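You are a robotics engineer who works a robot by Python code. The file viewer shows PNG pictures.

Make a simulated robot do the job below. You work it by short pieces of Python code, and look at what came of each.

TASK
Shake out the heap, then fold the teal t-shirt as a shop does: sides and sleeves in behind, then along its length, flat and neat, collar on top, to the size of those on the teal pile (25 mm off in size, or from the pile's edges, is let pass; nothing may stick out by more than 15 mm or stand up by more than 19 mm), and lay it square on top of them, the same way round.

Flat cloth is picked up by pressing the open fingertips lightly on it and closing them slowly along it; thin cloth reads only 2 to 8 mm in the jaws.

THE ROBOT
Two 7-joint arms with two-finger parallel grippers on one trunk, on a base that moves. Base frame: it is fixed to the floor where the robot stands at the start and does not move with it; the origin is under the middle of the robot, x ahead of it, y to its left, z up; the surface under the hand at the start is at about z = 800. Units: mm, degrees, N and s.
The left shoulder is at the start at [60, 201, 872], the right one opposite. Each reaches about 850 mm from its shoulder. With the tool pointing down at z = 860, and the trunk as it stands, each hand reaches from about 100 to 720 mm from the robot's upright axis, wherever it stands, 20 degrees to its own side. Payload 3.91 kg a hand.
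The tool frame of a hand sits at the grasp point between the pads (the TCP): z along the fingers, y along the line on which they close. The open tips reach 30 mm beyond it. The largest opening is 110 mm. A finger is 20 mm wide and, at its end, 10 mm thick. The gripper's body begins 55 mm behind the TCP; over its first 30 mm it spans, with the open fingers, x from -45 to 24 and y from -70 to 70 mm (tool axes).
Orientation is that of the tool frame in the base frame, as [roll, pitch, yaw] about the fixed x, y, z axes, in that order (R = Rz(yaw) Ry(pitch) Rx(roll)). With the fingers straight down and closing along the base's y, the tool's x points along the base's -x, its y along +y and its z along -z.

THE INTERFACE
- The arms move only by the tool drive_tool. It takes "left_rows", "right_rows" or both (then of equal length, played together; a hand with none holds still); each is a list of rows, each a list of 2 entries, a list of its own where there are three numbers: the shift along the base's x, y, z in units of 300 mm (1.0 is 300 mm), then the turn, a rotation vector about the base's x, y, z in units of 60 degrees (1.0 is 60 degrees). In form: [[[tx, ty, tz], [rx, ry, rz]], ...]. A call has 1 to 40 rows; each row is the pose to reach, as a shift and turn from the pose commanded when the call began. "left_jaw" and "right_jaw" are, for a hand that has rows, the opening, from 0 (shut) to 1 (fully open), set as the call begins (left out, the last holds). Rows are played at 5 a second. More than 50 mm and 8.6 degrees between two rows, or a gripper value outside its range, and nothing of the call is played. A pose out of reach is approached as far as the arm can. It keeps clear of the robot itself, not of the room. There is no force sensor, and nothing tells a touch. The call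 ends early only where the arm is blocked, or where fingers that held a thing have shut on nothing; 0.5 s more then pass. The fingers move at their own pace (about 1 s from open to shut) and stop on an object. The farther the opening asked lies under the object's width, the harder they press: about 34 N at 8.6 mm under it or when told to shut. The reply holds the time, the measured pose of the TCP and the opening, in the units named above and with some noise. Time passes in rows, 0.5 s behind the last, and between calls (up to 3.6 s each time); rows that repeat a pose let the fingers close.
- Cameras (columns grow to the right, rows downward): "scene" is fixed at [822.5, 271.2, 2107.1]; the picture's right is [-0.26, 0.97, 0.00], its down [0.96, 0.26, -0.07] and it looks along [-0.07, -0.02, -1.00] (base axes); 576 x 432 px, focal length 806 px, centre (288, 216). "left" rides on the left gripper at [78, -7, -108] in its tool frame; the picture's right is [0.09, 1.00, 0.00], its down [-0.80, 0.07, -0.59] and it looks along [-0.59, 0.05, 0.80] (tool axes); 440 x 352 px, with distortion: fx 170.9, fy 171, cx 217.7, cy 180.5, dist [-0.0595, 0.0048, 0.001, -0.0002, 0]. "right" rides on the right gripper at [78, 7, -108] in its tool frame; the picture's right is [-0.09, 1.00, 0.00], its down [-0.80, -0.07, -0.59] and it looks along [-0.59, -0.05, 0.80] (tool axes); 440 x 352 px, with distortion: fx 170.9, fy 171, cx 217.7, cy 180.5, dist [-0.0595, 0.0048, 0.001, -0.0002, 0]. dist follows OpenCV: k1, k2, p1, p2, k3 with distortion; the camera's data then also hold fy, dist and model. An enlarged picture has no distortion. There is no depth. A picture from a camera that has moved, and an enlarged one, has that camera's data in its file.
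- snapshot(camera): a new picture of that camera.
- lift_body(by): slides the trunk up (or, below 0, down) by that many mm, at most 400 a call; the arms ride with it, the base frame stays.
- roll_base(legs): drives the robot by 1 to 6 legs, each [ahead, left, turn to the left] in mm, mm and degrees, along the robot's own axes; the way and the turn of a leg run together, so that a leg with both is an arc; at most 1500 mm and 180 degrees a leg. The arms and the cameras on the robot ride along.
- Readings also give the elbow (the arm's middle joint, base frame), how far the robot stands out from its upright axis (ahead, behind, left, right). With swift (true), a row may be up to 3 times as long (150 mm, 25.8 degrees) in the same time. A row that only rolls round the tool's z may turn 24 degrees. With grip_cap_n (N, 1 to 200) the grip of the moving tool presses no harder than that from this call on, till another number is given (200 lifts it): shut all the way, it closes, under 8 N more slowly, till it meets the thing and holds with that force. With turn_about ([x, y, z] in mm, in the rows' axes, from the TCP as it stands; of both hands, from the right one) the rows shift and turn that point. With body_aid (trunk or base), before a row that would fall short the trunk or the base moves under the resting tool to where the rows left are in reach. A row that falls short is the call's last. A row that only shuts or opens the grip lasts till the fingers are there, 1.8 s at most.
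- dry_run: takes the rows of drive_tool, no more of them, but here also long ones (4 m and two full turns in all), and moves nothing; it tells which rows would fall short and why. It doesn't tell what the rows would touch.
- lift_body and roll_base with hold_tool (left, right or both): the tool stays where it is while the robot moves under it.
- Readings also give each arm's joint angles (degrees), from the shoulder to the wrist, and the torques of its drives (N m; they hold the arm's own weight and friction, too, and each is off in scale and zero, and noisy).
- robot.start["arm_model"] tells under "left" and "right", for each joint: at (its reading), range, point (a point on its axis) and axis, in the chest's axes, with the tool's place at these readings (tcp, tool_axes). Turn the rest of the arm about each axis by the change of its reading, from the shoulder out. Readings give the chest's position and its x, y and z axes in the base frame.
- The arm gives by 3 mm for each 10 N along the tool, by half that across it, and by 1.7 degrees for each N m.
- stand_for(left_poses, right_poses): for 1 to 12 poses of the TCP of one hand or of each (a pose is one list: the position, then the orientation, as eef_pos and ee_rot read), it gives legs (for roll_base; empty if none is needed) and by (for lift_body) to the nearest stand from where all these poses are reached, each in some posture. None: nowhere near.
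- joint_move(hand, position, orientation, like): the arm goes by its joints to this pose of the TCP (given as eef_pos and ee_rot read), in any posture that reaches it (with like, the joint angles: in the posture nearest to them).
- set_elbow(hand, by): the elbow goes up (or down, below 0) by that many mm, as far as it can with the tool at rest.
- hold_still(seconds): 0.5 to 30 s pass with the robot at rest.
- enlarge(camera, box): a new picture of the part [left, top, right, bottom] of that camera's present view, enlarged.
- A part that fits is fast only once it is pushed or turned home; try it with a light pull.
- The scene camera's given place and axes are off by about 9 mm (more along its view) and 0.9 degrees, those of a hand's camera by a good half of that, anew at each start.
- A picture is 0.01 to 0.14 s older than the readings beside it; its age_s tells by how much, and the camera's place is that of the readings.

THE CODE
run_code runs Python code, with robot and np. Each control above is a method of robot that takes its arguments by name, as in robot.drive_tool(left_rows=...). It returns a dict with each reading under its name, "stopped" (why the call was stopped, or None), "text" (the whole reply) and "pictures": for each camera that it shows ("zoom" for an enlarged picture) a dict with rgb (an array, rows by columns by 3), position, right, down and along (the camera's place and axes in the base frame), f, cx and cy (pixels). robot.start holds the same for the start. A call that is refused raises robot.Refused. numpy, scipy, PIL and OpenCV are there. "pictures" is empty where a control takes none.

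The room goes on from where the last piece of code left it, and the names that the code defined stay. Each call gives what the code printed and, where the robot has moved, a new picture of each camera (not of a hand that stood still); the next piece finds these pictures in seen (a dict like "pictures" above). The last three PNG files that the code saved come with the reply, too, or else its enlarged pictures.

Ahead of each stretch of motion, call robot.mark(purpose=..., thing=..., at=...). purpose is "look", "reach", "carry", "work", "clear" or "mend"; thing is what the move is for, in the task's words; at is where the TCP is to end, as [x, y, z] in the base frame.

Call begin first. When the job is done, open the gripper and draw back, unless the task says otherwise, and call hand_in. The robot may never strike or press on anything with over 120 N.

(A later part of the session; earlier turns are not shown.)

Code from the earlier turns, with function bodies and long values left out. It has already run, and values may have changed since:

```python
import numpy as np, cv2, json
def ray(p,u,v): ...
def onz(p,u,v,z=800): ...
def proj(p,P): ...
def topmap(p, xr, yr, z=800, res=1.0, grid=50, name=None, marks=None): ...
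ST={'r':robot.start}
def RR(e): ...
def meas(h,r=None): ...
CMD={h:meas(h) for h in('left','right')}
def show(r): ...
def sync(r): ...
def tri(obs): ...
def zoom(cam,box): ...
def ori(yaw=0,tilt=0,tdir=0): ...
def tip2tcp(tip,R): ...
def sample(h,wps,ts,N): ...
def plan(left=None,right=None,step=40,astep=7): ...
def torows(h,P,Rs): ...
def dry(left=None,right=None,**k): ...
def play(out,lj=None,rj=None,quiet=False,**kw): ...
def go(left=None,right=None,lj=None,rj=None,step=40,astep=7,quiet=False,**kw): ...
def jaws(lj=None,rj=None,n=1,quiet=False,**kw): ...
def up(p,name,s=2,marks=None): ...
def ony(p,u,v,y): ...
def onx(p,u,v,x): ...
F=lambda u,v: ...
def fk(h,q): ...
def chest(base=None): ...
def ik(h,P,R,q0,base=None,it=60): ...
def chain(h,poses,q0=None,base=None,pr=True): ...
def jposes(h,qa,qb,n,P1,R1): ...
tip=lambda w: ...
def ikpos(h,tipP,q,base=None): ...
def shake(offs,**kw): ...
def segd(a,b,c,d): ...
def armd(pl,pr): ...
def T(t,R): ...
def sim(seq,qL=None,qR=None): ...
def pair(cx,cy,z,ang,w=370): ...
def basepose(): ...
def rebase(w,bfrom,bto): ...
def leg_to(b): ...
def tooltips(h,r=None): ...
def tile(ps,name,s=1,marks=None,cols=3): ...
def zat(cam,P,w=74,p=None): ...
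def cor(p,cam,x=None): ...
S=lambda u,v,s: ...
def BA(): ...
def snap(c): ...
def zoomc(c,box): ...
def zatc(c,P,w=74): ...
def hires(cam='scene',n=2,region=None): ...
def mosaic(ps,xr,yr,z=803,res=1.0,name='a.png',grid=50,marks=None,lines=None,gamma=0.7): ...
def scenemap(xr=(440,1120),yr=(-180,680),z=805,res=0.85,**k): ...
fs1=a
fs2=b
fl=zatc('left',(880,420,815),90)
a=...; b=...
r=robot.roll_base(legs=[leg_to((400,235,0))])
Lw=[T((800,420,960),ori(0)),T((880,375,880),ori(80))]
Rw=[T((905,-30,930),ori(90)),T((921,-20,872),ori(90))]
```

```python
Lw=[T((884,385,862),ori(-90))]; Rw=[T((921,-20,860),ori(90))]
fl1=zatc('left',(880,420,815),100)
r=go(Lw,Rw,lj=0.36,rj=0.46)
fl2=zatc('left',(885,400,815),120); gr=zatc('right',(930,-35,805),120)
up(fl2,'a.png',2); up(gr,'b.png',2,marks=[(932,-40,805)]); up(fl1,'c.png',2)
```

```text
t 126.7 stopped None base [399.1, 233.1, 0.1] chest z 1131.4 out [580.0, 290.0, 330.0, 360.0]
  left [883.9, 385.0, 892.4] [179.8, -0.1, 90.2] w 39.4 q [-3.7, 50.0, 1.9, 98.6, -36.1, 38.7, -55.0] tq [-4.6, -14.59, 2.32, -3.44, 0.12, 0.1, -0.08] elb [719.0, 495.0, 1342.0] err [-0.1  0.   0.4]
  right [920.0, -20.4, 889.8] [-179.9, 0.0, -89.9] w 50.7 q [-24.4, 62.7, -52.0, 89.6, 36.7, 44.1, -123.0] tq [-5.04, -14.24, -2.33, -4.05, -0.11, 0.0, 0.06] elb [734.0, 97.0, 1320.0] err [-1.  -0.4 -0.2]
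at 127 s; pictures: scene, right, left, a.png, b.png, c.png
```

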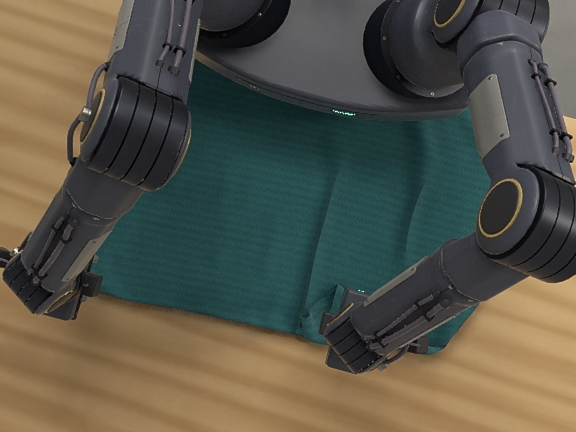

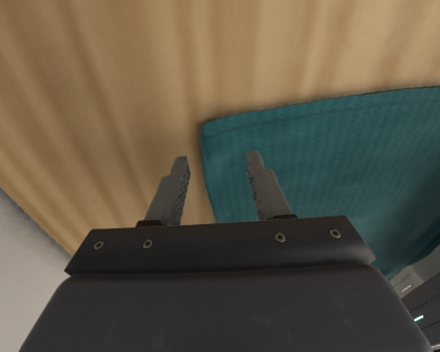

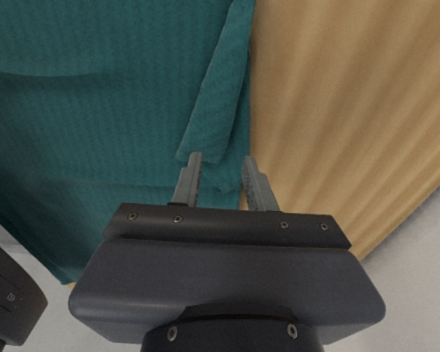

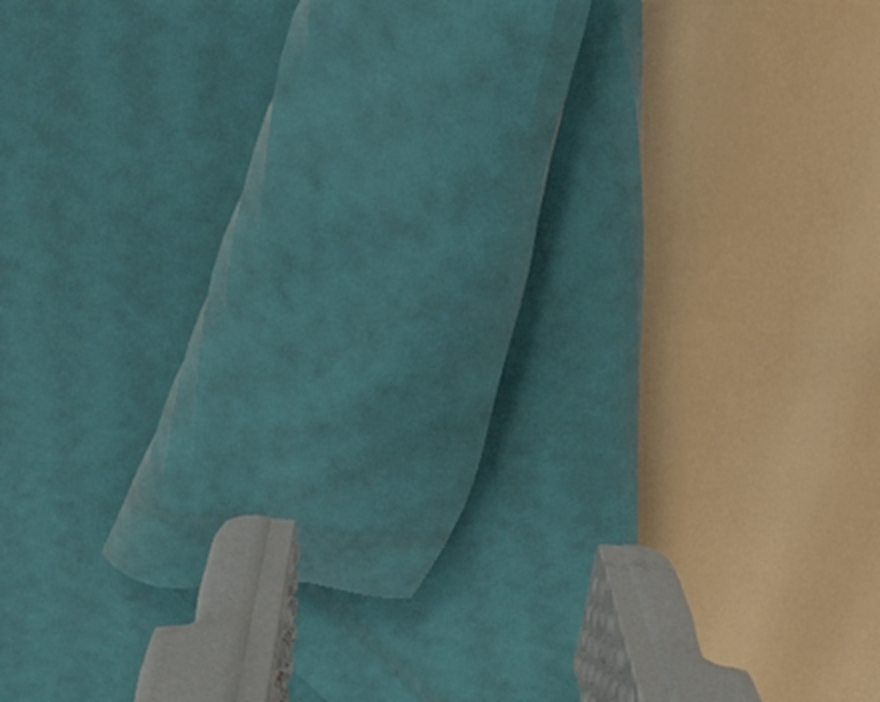

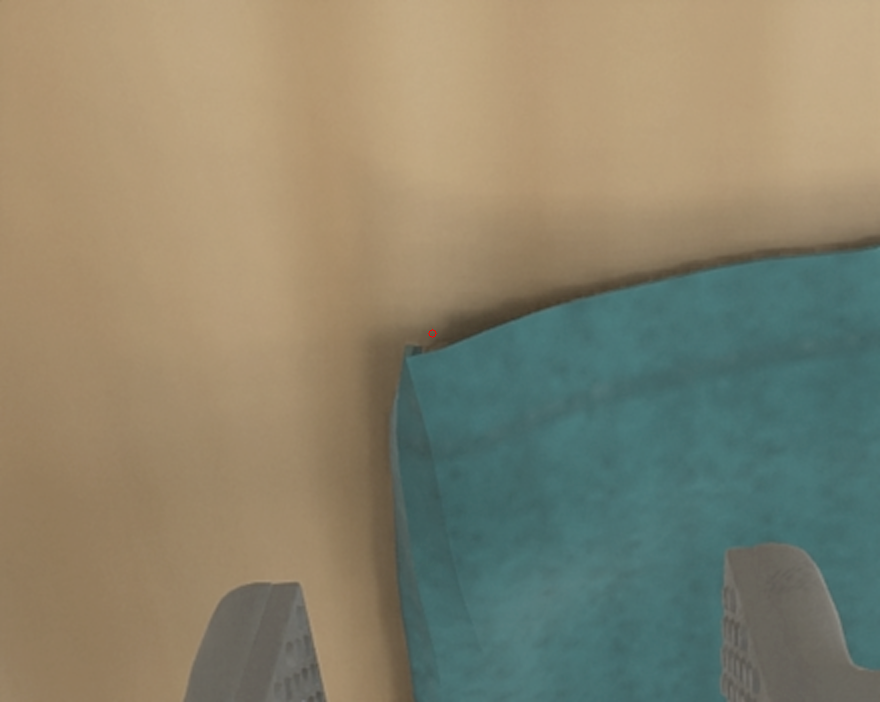

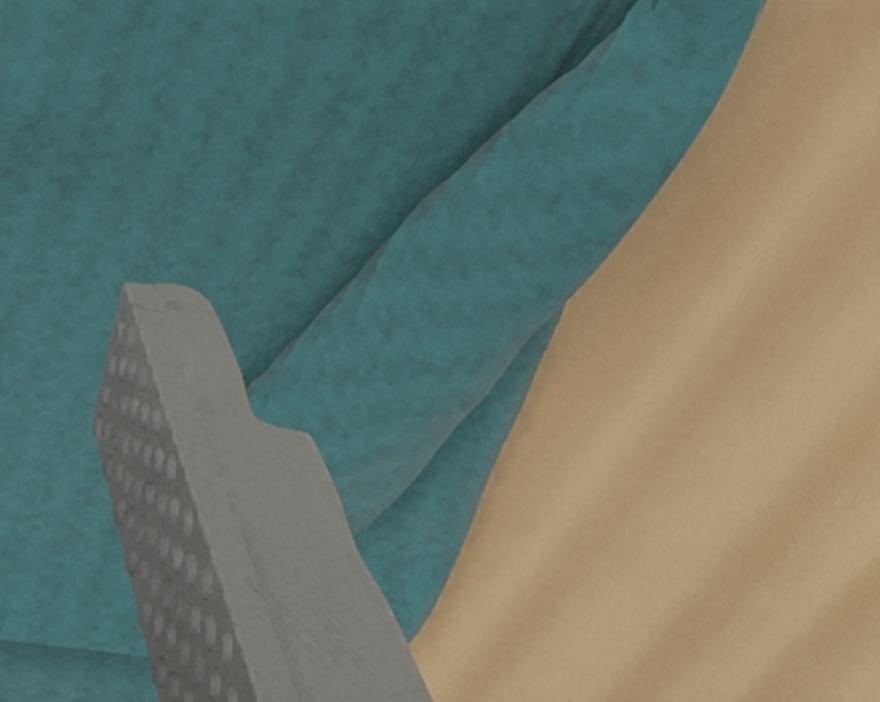

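```python
from scipy.ndimage import gaussian_filter
def sweep(ps,xr,yr,zs_,res=0.6,win=5.0,hp=5.0,pairs=None):
    pairs=pairs or [(i,j) for i in range(len(ps)) for j in range(i+1,len(ps))]; sc=[]
    for z in zs_:
        G=[]
        for p in ps:
            g=topmap(p,xr,yr,z,res,grid=0)[...,1].astype(np.float32); m=g>3
            g=gaussian_filter(g,0.9/res)-gaussian_filter(g,hp/res); g=np.clip(g,-3,3)*m; G.append(g/np.sqrt(gaussian_filter(g*g,win/res)+0.02))
        sc.append(sum(gaussian_filter(G[i]*G[j],win/res) for i,j in pairs)/len(pairs))
    sc=np.array(sc); return np.array(zs_)[sc.argmax(0)],sc.max(0)
def ptable(H,C,xr,yr,res,xs,ys,thr=0.3):
    print('x\\y ',' '.join('%5d'%y for y in ys))
    for x in xs: print('%4d'%x,' '.join(('%5.0f'%H[int((xr[1]-x)/res),int((yr[1]-y)/res)] if C[int((xr[1]-x)/res),int((yr[1]-y)/res)]>thr else '    .') for y in ys))
xr,yr=(790,940),(330,500)
for ps in ([fl2,fs2],[fl2,fl1],[fl1,fs1]):
    H,C=sweep(ps,xr,yr,np.arange(798,842,1.0))
    ptable(H,C,xr,yr,0.6,range(925,795,-8),range(480,340,-10),0.45)
print(tri([(fl2,)+S(412,597,2),(fs2,)+S(361,413,1.6),(fl,)+S(245,518,2)]))
print('hem',onz(gr,*S(408,350,2),808),onz(gr,*S(415,700,2),808))
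```

```text
x\y    480   470   460   450   440   430   420   410   400   390   380   370   360   350
 925     .     .     .     .     .     .     .     .     .     .     .     .   839   833
 917     .     .     .     .     .     .     .     .     .     .     .     .   841   833
 909     .     .     .     .     .     .     .     .     .   798     .     .     .   812
 901     .     .     .     .     .     .   831   834   829   826   824   814   813   813
 893     .     .     .   837   835   837   836   837   833   831   827   825   819   814
 885     .     .     .   836   837   838   834   832   830   832   826   824   820   815
 877     .     .     .   831   839   837   834   832   831   830   826   824   820     .
 869     .     .     .   825   835   835   833   798   833   831   827   824   819     .
 861     .     .     .   817   828     .   833     .   833   831     .     .     .     .
 853     .     .     .     .   808     .     .     .   830   802   801   820     .     .
 845     .     .     .     .   802   798     .     .     .   802     .   823     .     .
 837     .     .     .     .   798   841     .     .     .     .     .   823   823     .
 829     .     .     .     .   798   835   840     .   798     .     .     .     .     .
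 821     .     .     .     .   798   823     .     .     .     .     .     .   821   833
 813     .     .     .     .     .     .     .     .     .   798   798   798   813   826
 805     .     .     .     .     .     .     .     .     .     .     .     .     .     .
 797     .     .     .     .     .     .     .     .     .     .     .     .     .     .
x\y    480   470   460   450   440   430   420   410   400   390   380   370   360   350
 925     .     .     .   831   799   800   800   798   799   798   798   799     .   826
 917     .     .     .   840   804   802   838   835   833     .   806   807     .   832
 909     .     .     .   816     .   841   801   836     .     .   810   809   841   808
 901     .     .     .     .     .     .   828   834   838     .   814     .     .     .
 893     .     .     .     .     .   821   820   818   817   817   816   815     .     .
 885     .     .     .     .     .   825   824     .     .   840   817     .     .     .
 877     .     .     .     .   823   824   823   822   822   821     .     .     .     .
 869     .     .     .     .     .   821   821   821   823     .     .     .     .     .
 861     .     .     .     .   811   812   820   820   822     .     .     .     .     .
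 853     .     .     .     .   835   811   810   810     .     .     .     .     .     .
 845     .     .     .     .   838   812   810   810     .     .     .     .     .     .
 837     .     .     .     .     .   800     .   819     .     .     .     .     .     .
 829     .     .     .     .   829   800     .   819   838     .     .     .     .     .
 821     .     .     .     .     .     .     .   822   823     .     .     .     .     .
 813     .     .     .     .     .     .     .   802     .     .     .   800   802   800
 805     .     .     .     .     .     .     .     .     .     .     .     .     .     .
 797     .     .     .     .     .     .     .     .     .     .     .     .     .     .
x\y    480   470   460   450   440   430   420   410   400   390   380   370   360   350
 925   838   837   837   839   840   800   799   800   800   800   799   799   800   803
 917   841   841   841   807   840   801   800   799   800     .     .     .   840   839
 909   817   815   812   841   841   838   800   832   832     .     .     .   832   830
 901   820   816   814     .     .   825   830   833   836   841     .     .     .     .
 893     .   841   841   841     .   822   822   821   820   819   818     .     .     .
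 885     .     .     .     .   813     .     .     .     .   819   818     .     .     .
 877   812     .   828   829   830   829   828   827   826   825     .     .     .     .
 869   814   814   811   826   827   828   827   827   827     .     .     .     .   808
 861     .   814   813   813     .   824   825   825   827     .     .     .     .   811
 853   804   804   808   811   814   814   813   810     .     .     .     .     .     .
 845   805   805   805   805     .   815   814   813     .     .     .     .     .     .
 837   826   805   805   805   804   805     .     .     .     .     .     .     .     .
 829   828   805   805   805   805   805     .     .     .     .     .     .     .   805
 821   830   805   805   805   805   805     .     .     .     .     .     .   805   805
 813   832   831   830   805   805   806     .     .     .     .     .   805   805   805
 805   833   832   806   806   806   806   805   805   806     .     .   805   805   805
 797   834   833   806   806   806   806   806   806   805   806   806   805   830   831
(array([882.2, 356.3, 814.6]), [1.7, 2.4, 2.4])
hem [935.62785434 -38.72834913 808.        ] [943.13531014  24.71040406 808.        ]
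at 127 s; pictures: none, as the robot has not moved
```

```python
sync(ST['r'])
Lw=[T((881,386,835),ori(-100)),T((881,386,814),ori(-100))]; Rw=[T((924,-17,822),ori(85)),T((924,-17,800),ori(85))]
robot.mark(purpose='reach',thing="the t-shirt's far cuff and far hem corner",at=Lw[-1][0].round().tolist())
r=go(Lw,Rw,lj=0.40,rj=0.42,step=[20,10])
gl0=zatc('left',tip(CMD['left']),110); gr0=zatc('right',tip(CMD['right']),110)
r=jaws(lj=0,rj=0,grip_cap_n=200)
gl=zatc('left',tip(CMD['left']),110); gr=zatc('right',tip(CMD['right']),110)
tile([gl0,gr0,gl,gr],'a.png',s=1.4,cols=2)
```

```text
t 128.0 stopped None base [399.1, 233.1, 0.1] chest z 1131.6 out [580.0, 290.0, 320.0, 360.0]
  left [880.5, 386.2, 843.9] [-179.6, 0.1, 79.7] w 44.4 q [-1.2, 56.6, 2.0, 97.2, -40.9, 34.3, -62.2] tq [-5.05, -14.99, 1.89, -2.91, -0.03, -0.03, 0.0] elb [742.0, 495.0, 1309.0] err [-0.5  0.2 -0.1]
  right [924.7, -16.9, 832.4] [179.8, 0.0, -94.9] w 46.6 q [-19.7, 69.5, -47.9, 86.2, 39.6, 39.5, -118.9] tq [-4.3, -12.98, -2.01, -3.09, -0.14, -0.05, 0.09] elb [758.0, 93.0, 1280.0] err [0.7 0.1 2.4]
t 129.2 stopped None base [399.1, 233.1, 0.1] chest z 1131.4 out [580.0, 290.0, 320.0, 360.0]
  left [880.8, 386.3, 843.9] [180.0, -0.1, 79.7] w 2.4 q [-1.5, 56.5, 1.6, 97.5, -41.2, 33.8, -61.8] tq [-5.21, -14.88, 2.04, -2.38, 0.1, 0.04, -0.01] elb [742.0, 494.0, 1309.0] err [-0.2  0.3 -0.1]
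  right [924.2, -17.4, 832.4] [179.8, 0.2, -95.0] w 3.5 q [-19.5, 69.3, -47.8, 86.3, 39.6, 39.6, -119.0] tq [-4.58, -13.57, -1.86, -3.05, 0.02, -0.29, 0.03] elb [758.0, 92.0, 1280.0] err [ 0.2 -0.4  2.4]
at 129 s; pictures: scene, right, left, a.png
```

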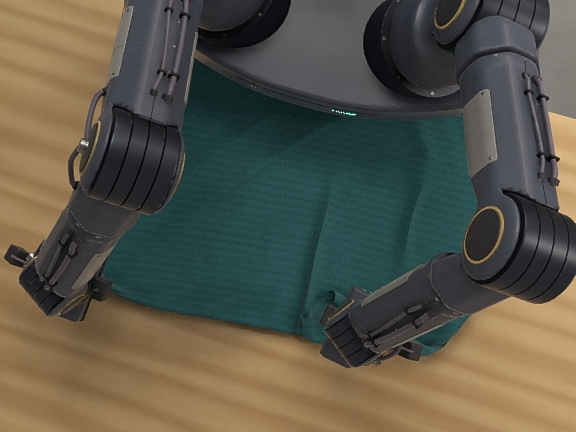

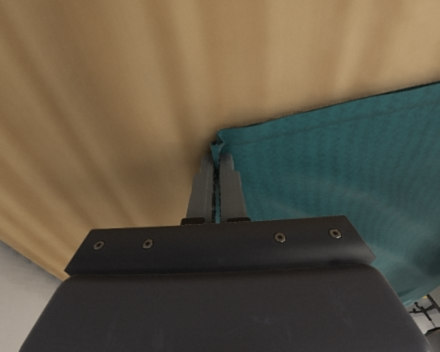

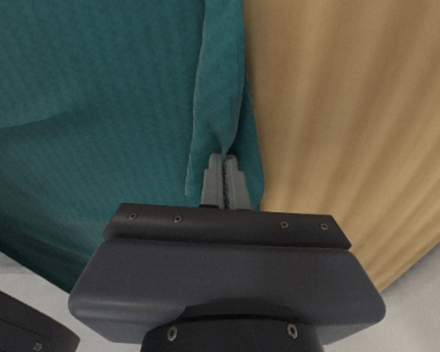

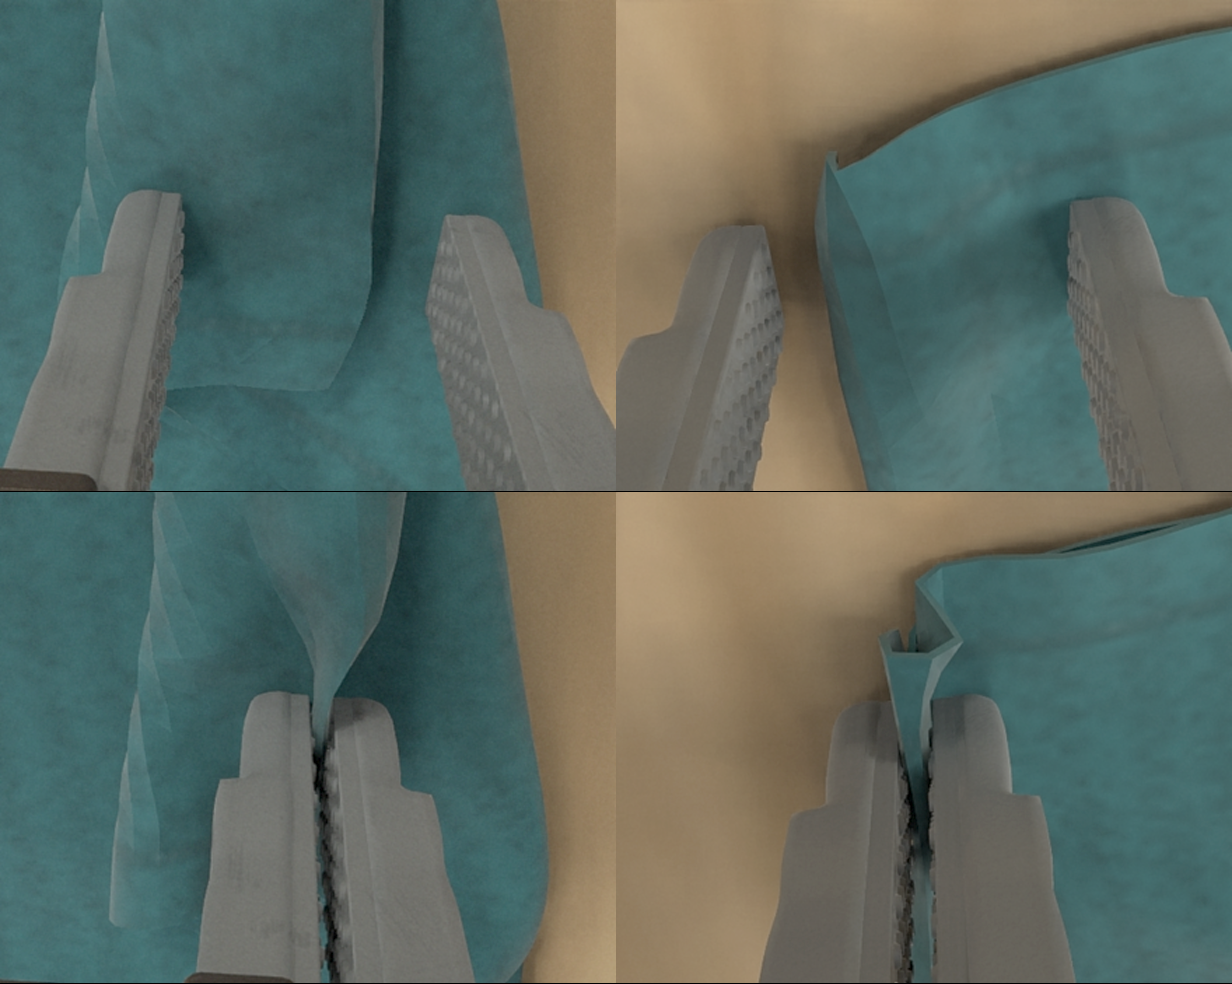

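```python
Lw=[T((895,392,850),ori(-97)),T((950,415,875),ori(-85)),T((1005,442,835),ori(-70,5,0))]
Rw=[T((924,-19,815),ori(85)),T((918,-28,835),ori(87)),T((915,-40,825),ori(90))]
robot.mark(purpose='work',thing="spread the t-shirt's far sleeve",at=Lw[-1][0].round().tolist())
r=go(Lw,Rw,step=22)
m1=scenemap(xr=(480,1160))
```

```text
t 132.0 stopped None base [399.1, 233.1, 0.1] chest z 1132.8 out [660.0, 290.0, 340.0, 380.0]
  left [1002.2, 441.6, 865.2] [175.5, 1.7, 109.7] w 2.4 q [3.3, 61.7, 0.7, 72.2, -30.0, 43.8, -52.6] tq [-5.42, -17.43, 2.24, -4.57, 0.1, 0.01, -0.04] elb [757.0, 508.0, 1278.0] err [-0.2 -0.4  0.3]
  right [915.6, -39.5, 855.6] [179.9, 0.0, -90.3] w 3.4 q [-19.0, 65.1, -48.9, 89.0, 37.7, 40.0, -125.8] tq [-5.25, -14.43, -2.5, -3.98, -0.11, -0.13, 0.05] elb [750.0, 79.0, 1301.0] err [0.6 0.5 0.6]
at 132 s; pictures: scene, right, left, a.png
```

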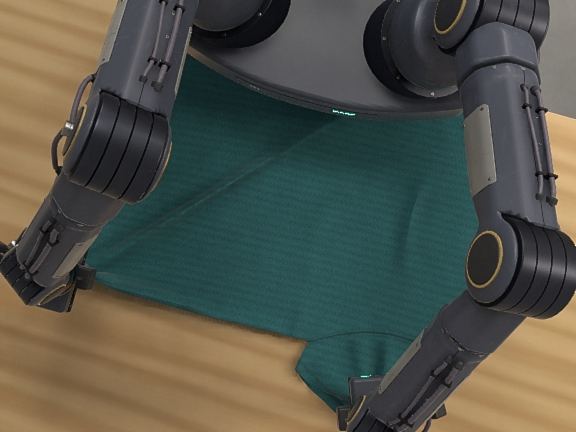

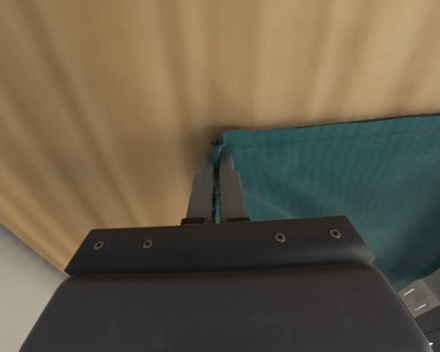

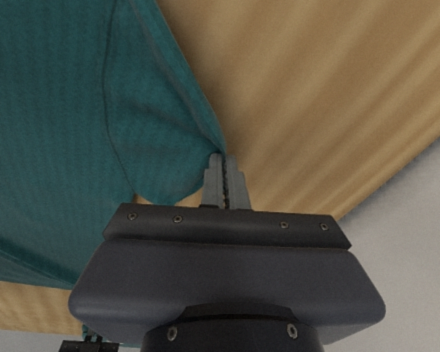

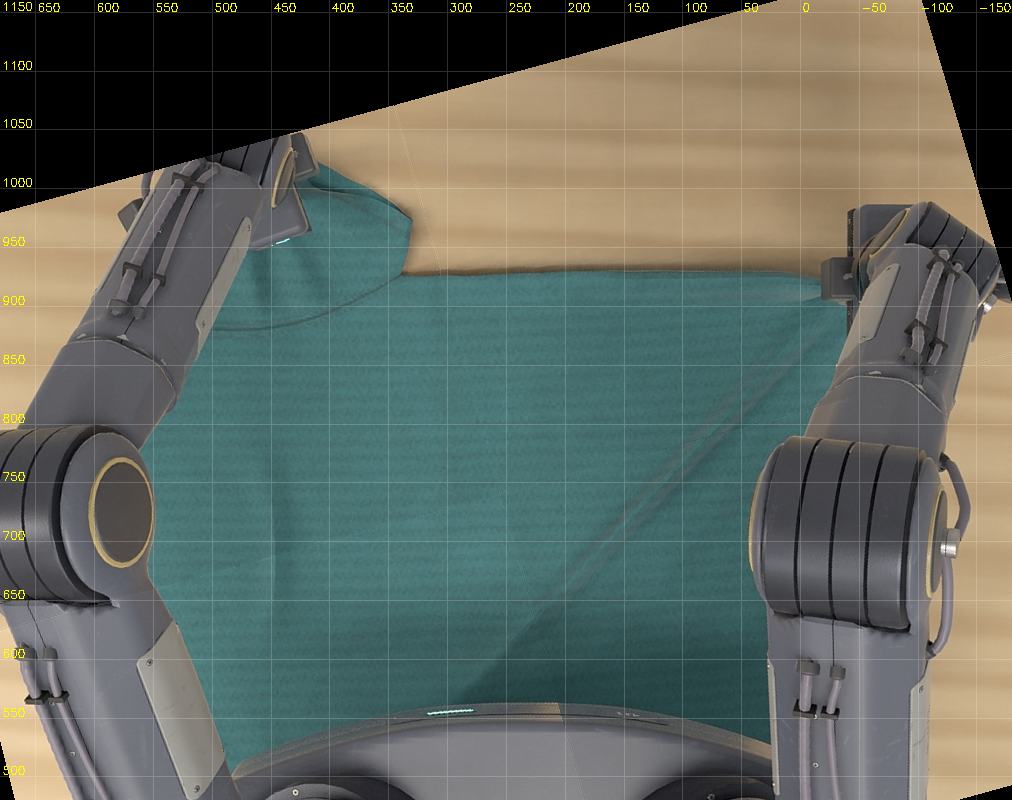

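```python
Lw=[T((1085,443,828),ori(-72,14,0)),T((1168,444,822),ori(-72,25,0))]
Rw=[T((995,-38,820),ori(90,3,0)),T((1072,-36,816),ori(90,10,0))]
d=dry(Lw,Rw,step=20)
if 'every row' in d['text']:
    robot.mark(purpose='work',thing="draw the t-shirt flat onto the table",at=Lw[-1][0].round().tolist())
    r=go(Lw,Rw,step=20)
    m1=scenemap(xr=(440,1160))
    x=mosaic([snap('left')]+hires('left',2,(0,0,440,352)),(600,1260),(0,700),z=805,res=0.9,name='b.png')
    x=mosaic([snap('right')]+hires('right',2,(0,0,440,352)),(500,1200),(-200,500),z=805,res=0.9,name='c.png')
```

```text
8 rows: every row is in reach
t 134.4 stopped None base [399.1, 233.1, 0.1] chest z 1132.4 out [790.0, 290.0, 320.0, 370.0]
  left [1155.0, 444.0, 848.7] [156.1, 7.4, 106.3] w 2.4 q [4.7, 79.5, 3.0, 39.1, -31.9, 37.7, -60.1] tq [-7.06, -20.45, 1.74, -5.83, 0.0, -0.46, -0.09] elb [791.0, 484.0, 1181.0] err [-0.3  0.  -0.5]
  right [1067.2, -35.9, 845.8] [-170.1, 0.1, -90.2] w 3.4 q [-10.0, 78.0, -49.1, 54.3, 38.7, 48.1, -115.4] tq [-6.43, -18.23, -2.45, -5.73, -0.03, -0.2, 0.1] elb [786.0, 64.0, 1218.0] err [0.4 0.1 0.3]
at 134 s; pictures: scene, right, left, a.png, b.png, c.png
```

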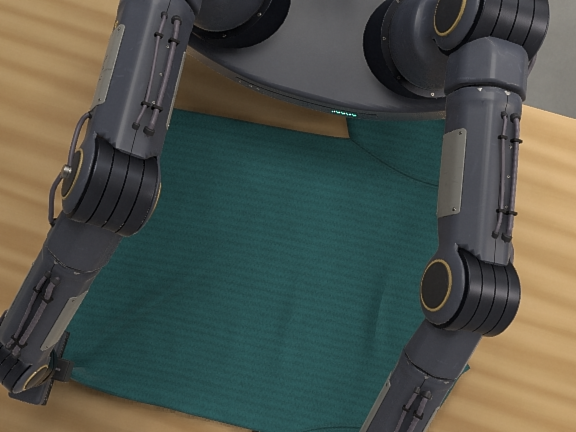

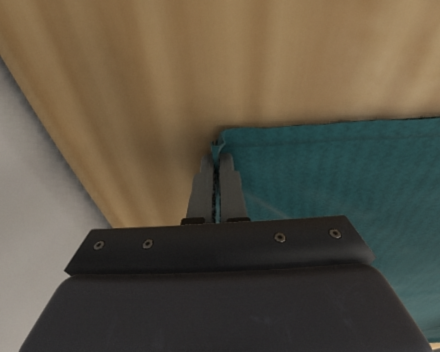

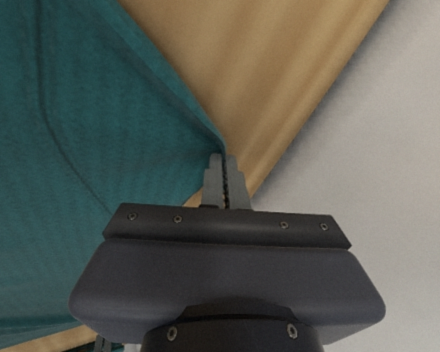

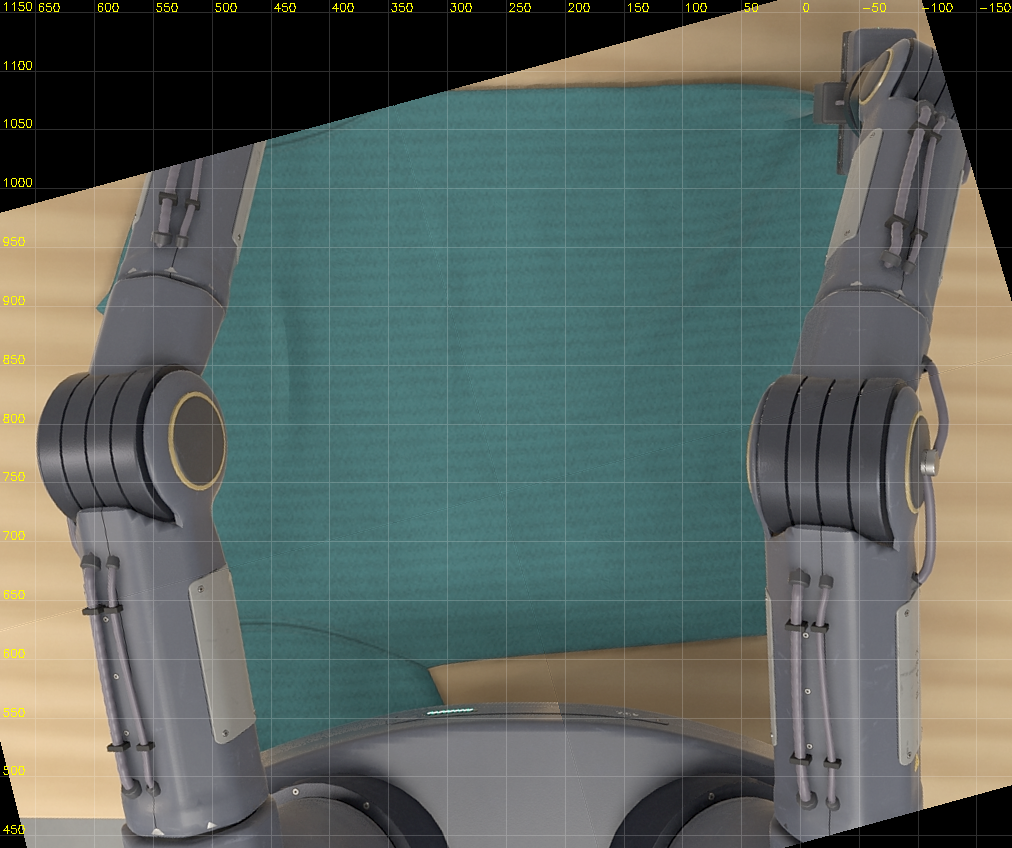

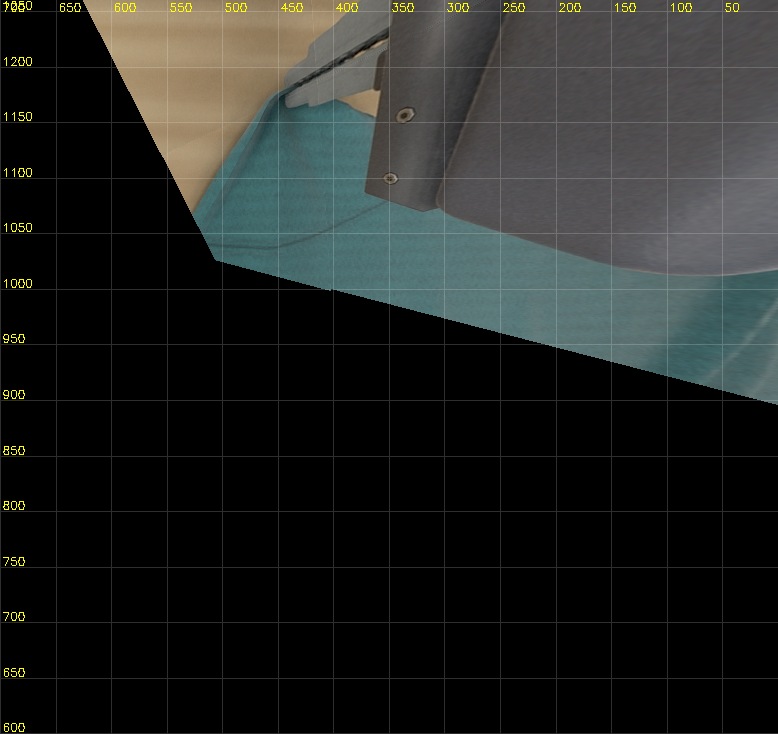

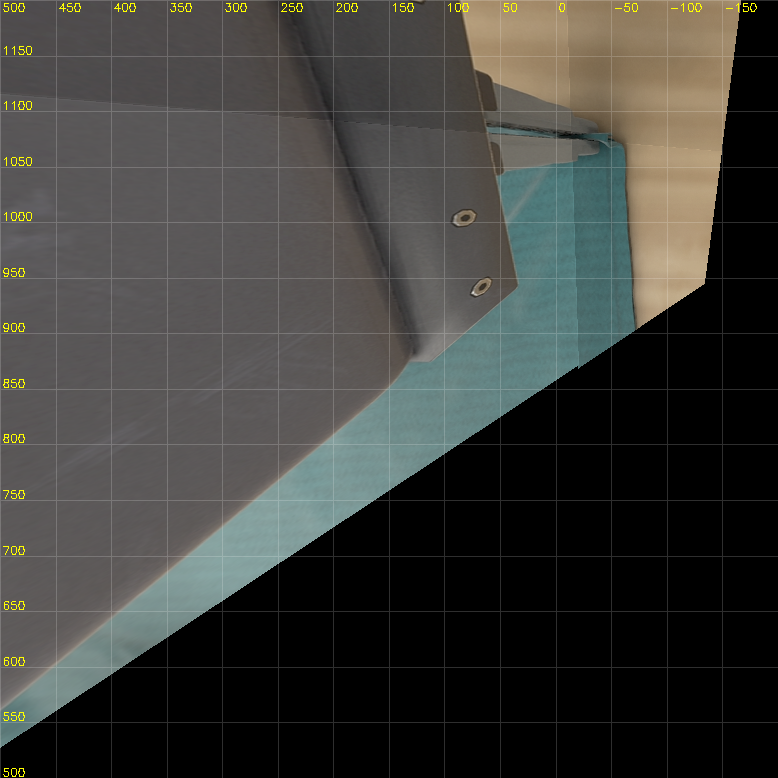

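```python
O=np.array([823.,594.]); U=np.array([0.998,0.06]); V=np.array([0.06,-0.998])
uv=lambda p:np.array([(np.array(p[:2])-O)@U,(np.array(p[:2])-O)@V])
W=lambda u,v,z:np.r_[O+u*U+v*V,z]
def arc(t0,u1,z1,hk,s,v1=None):
    u0,v0=uv(t0); v1=v0 if v1 is None else v1; c=(u0+u1)/2; R_=(u0-u1)/2; a=np.pi*s
    return W(c+R_*np.cos(a),v0+(v1-v0)*s,t0[2]+(z1-t0[2])*s+hk*abs(R_)*np.sin(a))
tl,tr=tip(CMD['left']),tip(CMD['right']); print(uv(tl),uv(tr))
ss=np.linspace(0,1,9)[1:]
Lw=[T(arc(tl,-52,826,0.68,s),ori(-72-29*s,25+3*s,0)) for s in ss]
Rw=[T(arc(tr,70,822,0.72,s),ori(90+5*s,10+32*s,3)) for s in ss]
for a,b in zip(Lw,Rw): print(tip(a).round(),tip(b).round(),np.linalg.norm(tip(a)-tip(b)).round())
d=dry(Lw,Rw,step=25)
if 'every row' in d['text']:
    robot.mark(purpose='work',thing="fold the t-shirt's far side and sleeve in",at=Lw[-1][0].round().tolist())
    r=go(Lw,Rw,step=25)
    m1=scenemap(xr=(440,1160),z=808,lines=[[W(139,0,0),W(139,670,0)],[W(-139,0,0),W(-139,670,0)]])
```

```text
[335.31 170.4 ] [210.702 643.68 ]
[1153.  443.  873.] [1067.  -36.  836.] 488.0
[1111.  441.  916.] [1051.  -37.  853.] 485.0
[1049.  437.  945.] [1029.  -38.  865.] 482.0
[975. 432. 956.] [1002.  -40.  870.] 481.0
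[901. 428. 946.] [975. -42. 867.] 482.0
[838. 424. 918.] [952. -43. 856.] 485.0
[796. 422. 876.] [937. -44. 841.] 488.0
[781. 421. 826.] [931. -44. 822.] 489.0
21 rows: every row is in reach
t 139.7 stopped None base [399.1, 233.1, 0.1] chest z 1132.2 out [540.0, 290.0, 300.0, 500.0]
  left [767.1, 421.0, 852.5] [152.9, -5.0, 80.2] w 2.4 q [-46.4, 76.7, -53.2, 138.4, -28.2, -46.4, -46.7] tq [-3.19, -10.38, -2.96, 0.71, 0.26, -0.32, -0.11] elb [687.0, 239.0, 1287.0] err [-0.1  0.2  0. ]
  right [912.1, -44.3, 844.9] [-138.1, -1.4, -85.3] w 3.4 q [35.8, 53.8, 16.7, 114.8, 8.3, -32.1, -143.0] tq [-4.22, -14.55, 3.67, -1.22, -0.33, -0.57, 0.01] elb [681.0, -184.0, 1265.0] err [0.7 0.9 0.6]
at 140 s; pictures: scene, right, left, a.png
```

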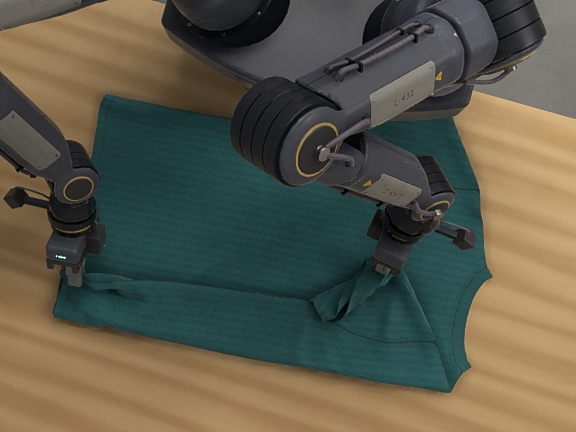

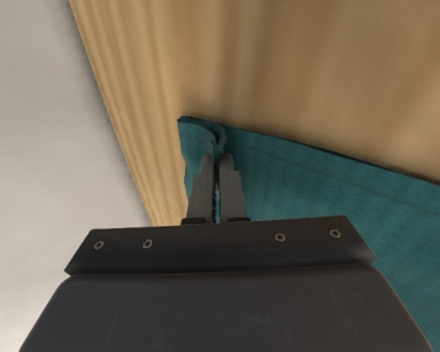

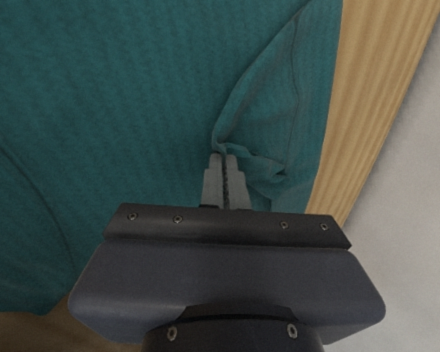

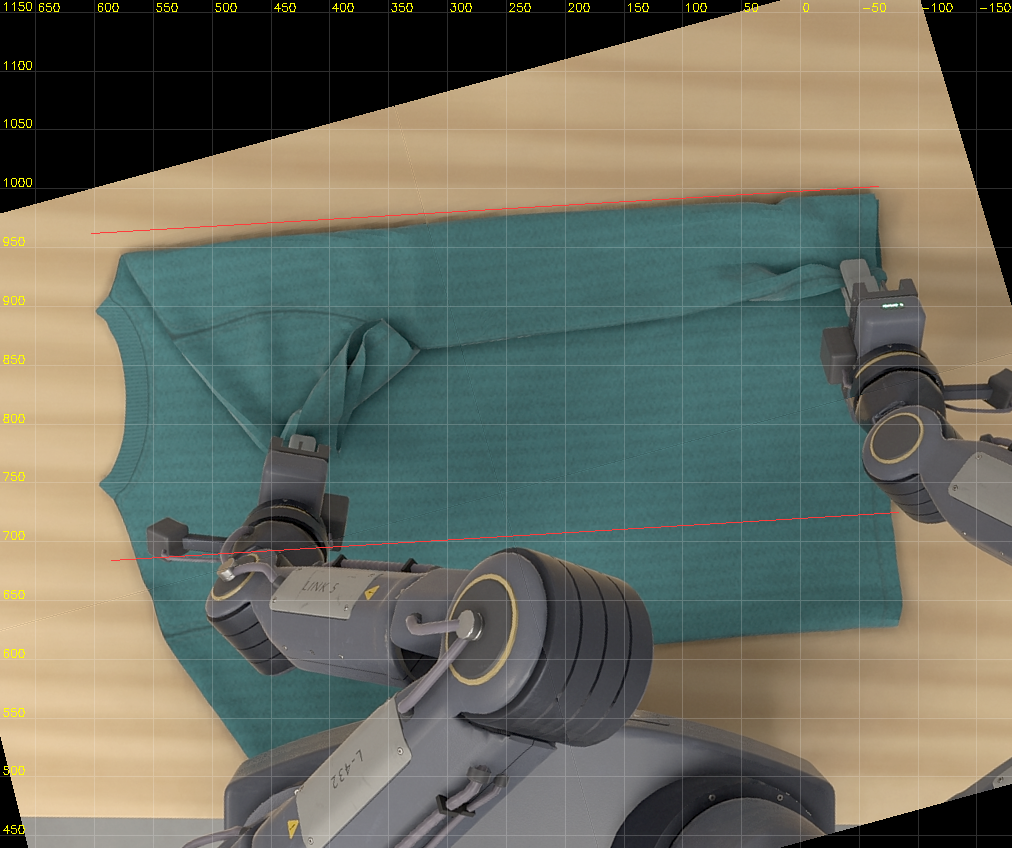

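```python
a=zoomc('scene',[295,255,485,397]); b=zoomc('left',[190,40,350,220]); c=zoomc('scene',[35,245,175,350])
up(a,'a.png',1.6);up(b,'b.png',2);up(c,'c.png',1.5)
```

```text
at 140 s; pictures: a.png, b.png, c.png
```

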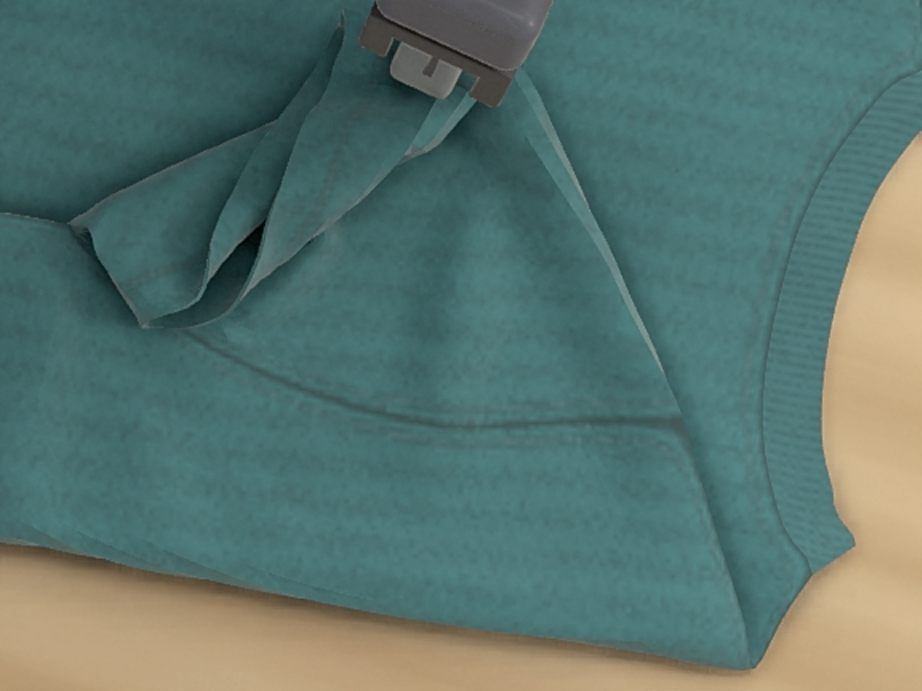

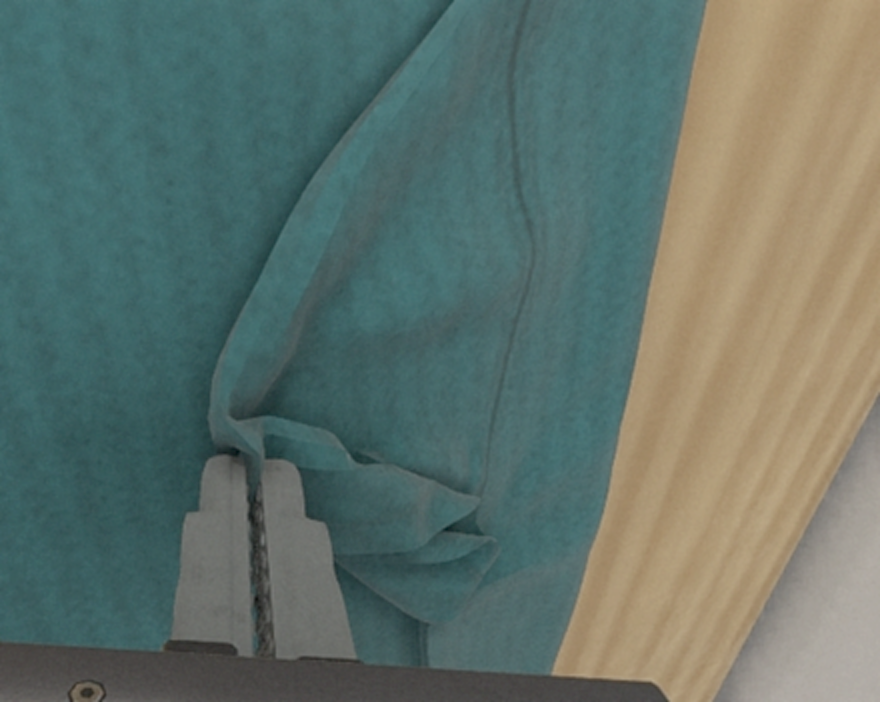

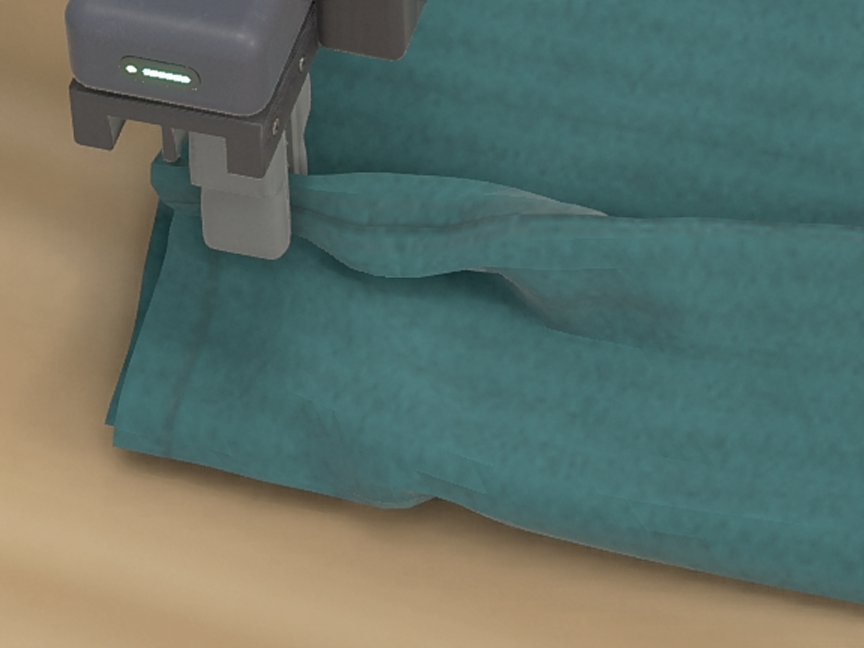

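```python
Lw=[T(W(-76,168,822),ori(-101,28,0))]; Rw=[T(W(48,645,820),ori(95,42,3))]
d=dry(Lw,Rw,step=10)
if 'every row' in d['text']:
    r=go(Lw,Rw,step=10)
    m1=scenemap(xr=(600,1100),z=808,lines=[[W(124,0,0),W(124,670,0)],[W(-150,0,0),W(-150,670,0)]])
    a=zoomc('scene',[295,235,485,377]); up(a,'b.png',1.6)
```

```text
3 rows: every row is in reach
t 140.9 stopped None base [399.1, 233.1, 0.1] chest z 1132.2 out [520.0, 290.0, 300.0, 510.0]
  left [742.9, 421.5, 849.1] [152.9, -5.0, 80.2] w 2.4 q [-46.8, 79.6, -51.8, 142.2, -24.2, -51.5, -48.6] tq [-2.89, -10.29, -2.68, 1.44, 0.27, -0.15, -0.03] elb [688.0, 230.0, 1273.0] err [-0.2 -0.3  0.6]
  right [890.4, -47.3, 843.0] [-138.1, -1.4, -85.4] w 3.4 q [38.3, 53.3, 16.9, 118.5, 5.1, -34.7, -141.8] tq [-3.9, -13.48, 3.61, -1.1, -0.44, -0.43, 0.02] elb [673.0, -193.0, 1264.0] err [0.8 0.6 0.7]
at 141 s; pictures: scene, right, left, a.png, b.png
```

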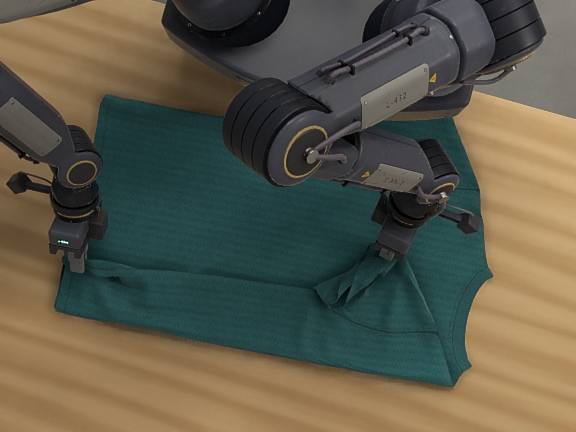

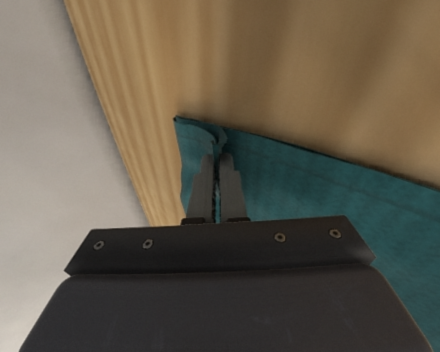

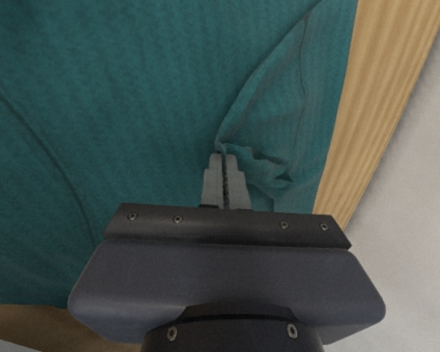

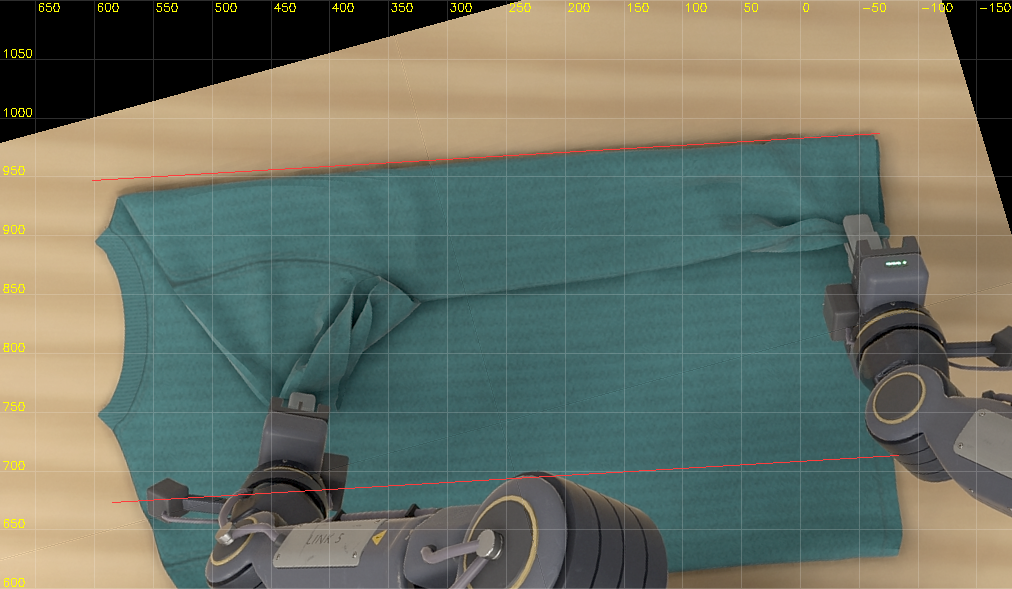

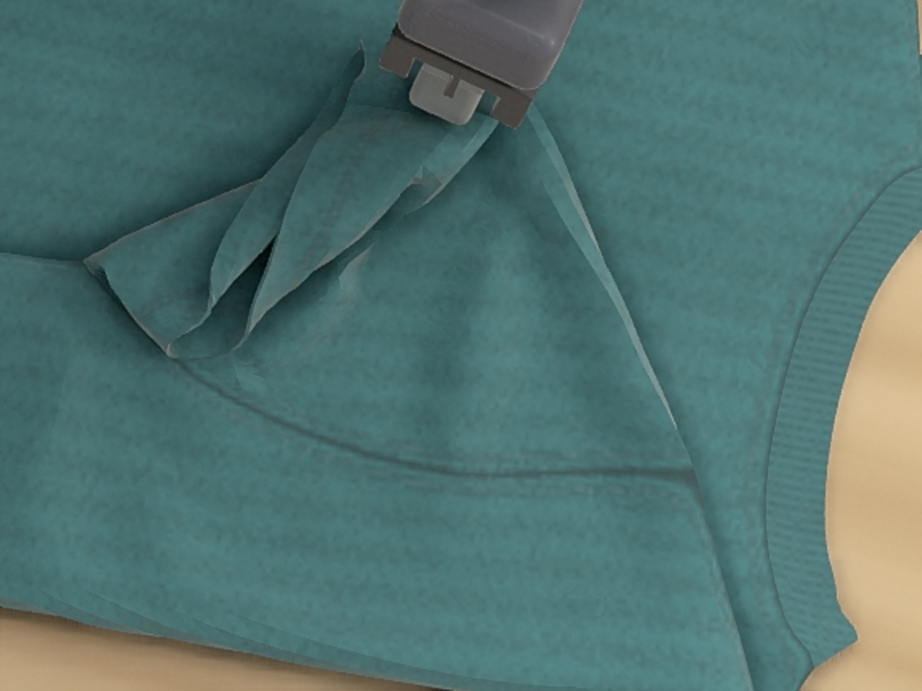

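```python
Lw=[T(W(-20,166,880),ori(-98,26,0)),T(W(90,163,945),ori(-92,22,0)),T(W(205,160,935),ori(-85,20,0)),
    T(W(135,160,950),ori(-90,22,0)),T(W(55,160,920),ori(-95,24,0)),T(W(0,160,862),ori(-99,26,0)),T(W(-24,160,822),ori(-101,28,0))]
Rw=[T(W(70,644,840),ori(95,38,3)),T(W(120,644,860),ori(94,30,3)),T(W(172,644,852),ori(93,22,3)),
    T(W(142,644,860),ori(94,28,3)),T(W(110,644,852),ori(95,34,3)),T(W(88,644,836),ori(95,40,3)),T(W(78,644,820),ori(95,42,3))]
d=dry(Lw,Rw,step=28)
if 'every row' in d['text']:
    robot.mark(purpose='mend',thing="the t-shirt's far fold, which lay too far in",at=Lw[-1][0].round().tolist())
    r=go(Lw,Rw,step=28)
    m1=scenemap(xr=(600,1100),z=808,lines=[[W(139,0,0),W(139,670,0)],[W(-139,0,0),W(-139,670,0)]])
    a=zoomc('scene',[295,255,485,397]); up(a,'b.png',1.6)
```

```text
22 rows: every row is in reach
t 145.8 stopped None base [399.1, 233.1, 0.1] chest z 1131.8 out [550.0, 290.0, 300.0, 500.0]
  left [794.5, 432.8, 848.9] [152.4, -5.4, 80.2] w 2.4 q [-41.9, 74.4, -53.4, 133.7, -30.8, -43.1, -48.4] tq [-3.37, -11.43, -2.53, 0.39, 0.29, -0.16, -0.03] elb [702.0, 264.0, 1292.0] err [-0.1 -0.1  0.4]
  right [919.9, -44.5, 843.0] [-138.1, -0.9, -85.5] w 3.4 q [34.7, 54.2, 15.9, 113.2, 8.0, -30.8, -141.7] tq [-4.46, -14.52, 3.67, -1.51, -0.33, -0.45, 0.02] elb [685.0, -181.0, 1264.0] err [0.5 0.6 0.7]
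at 146 s; pictures: scene, right, left, a.png, b.png
```

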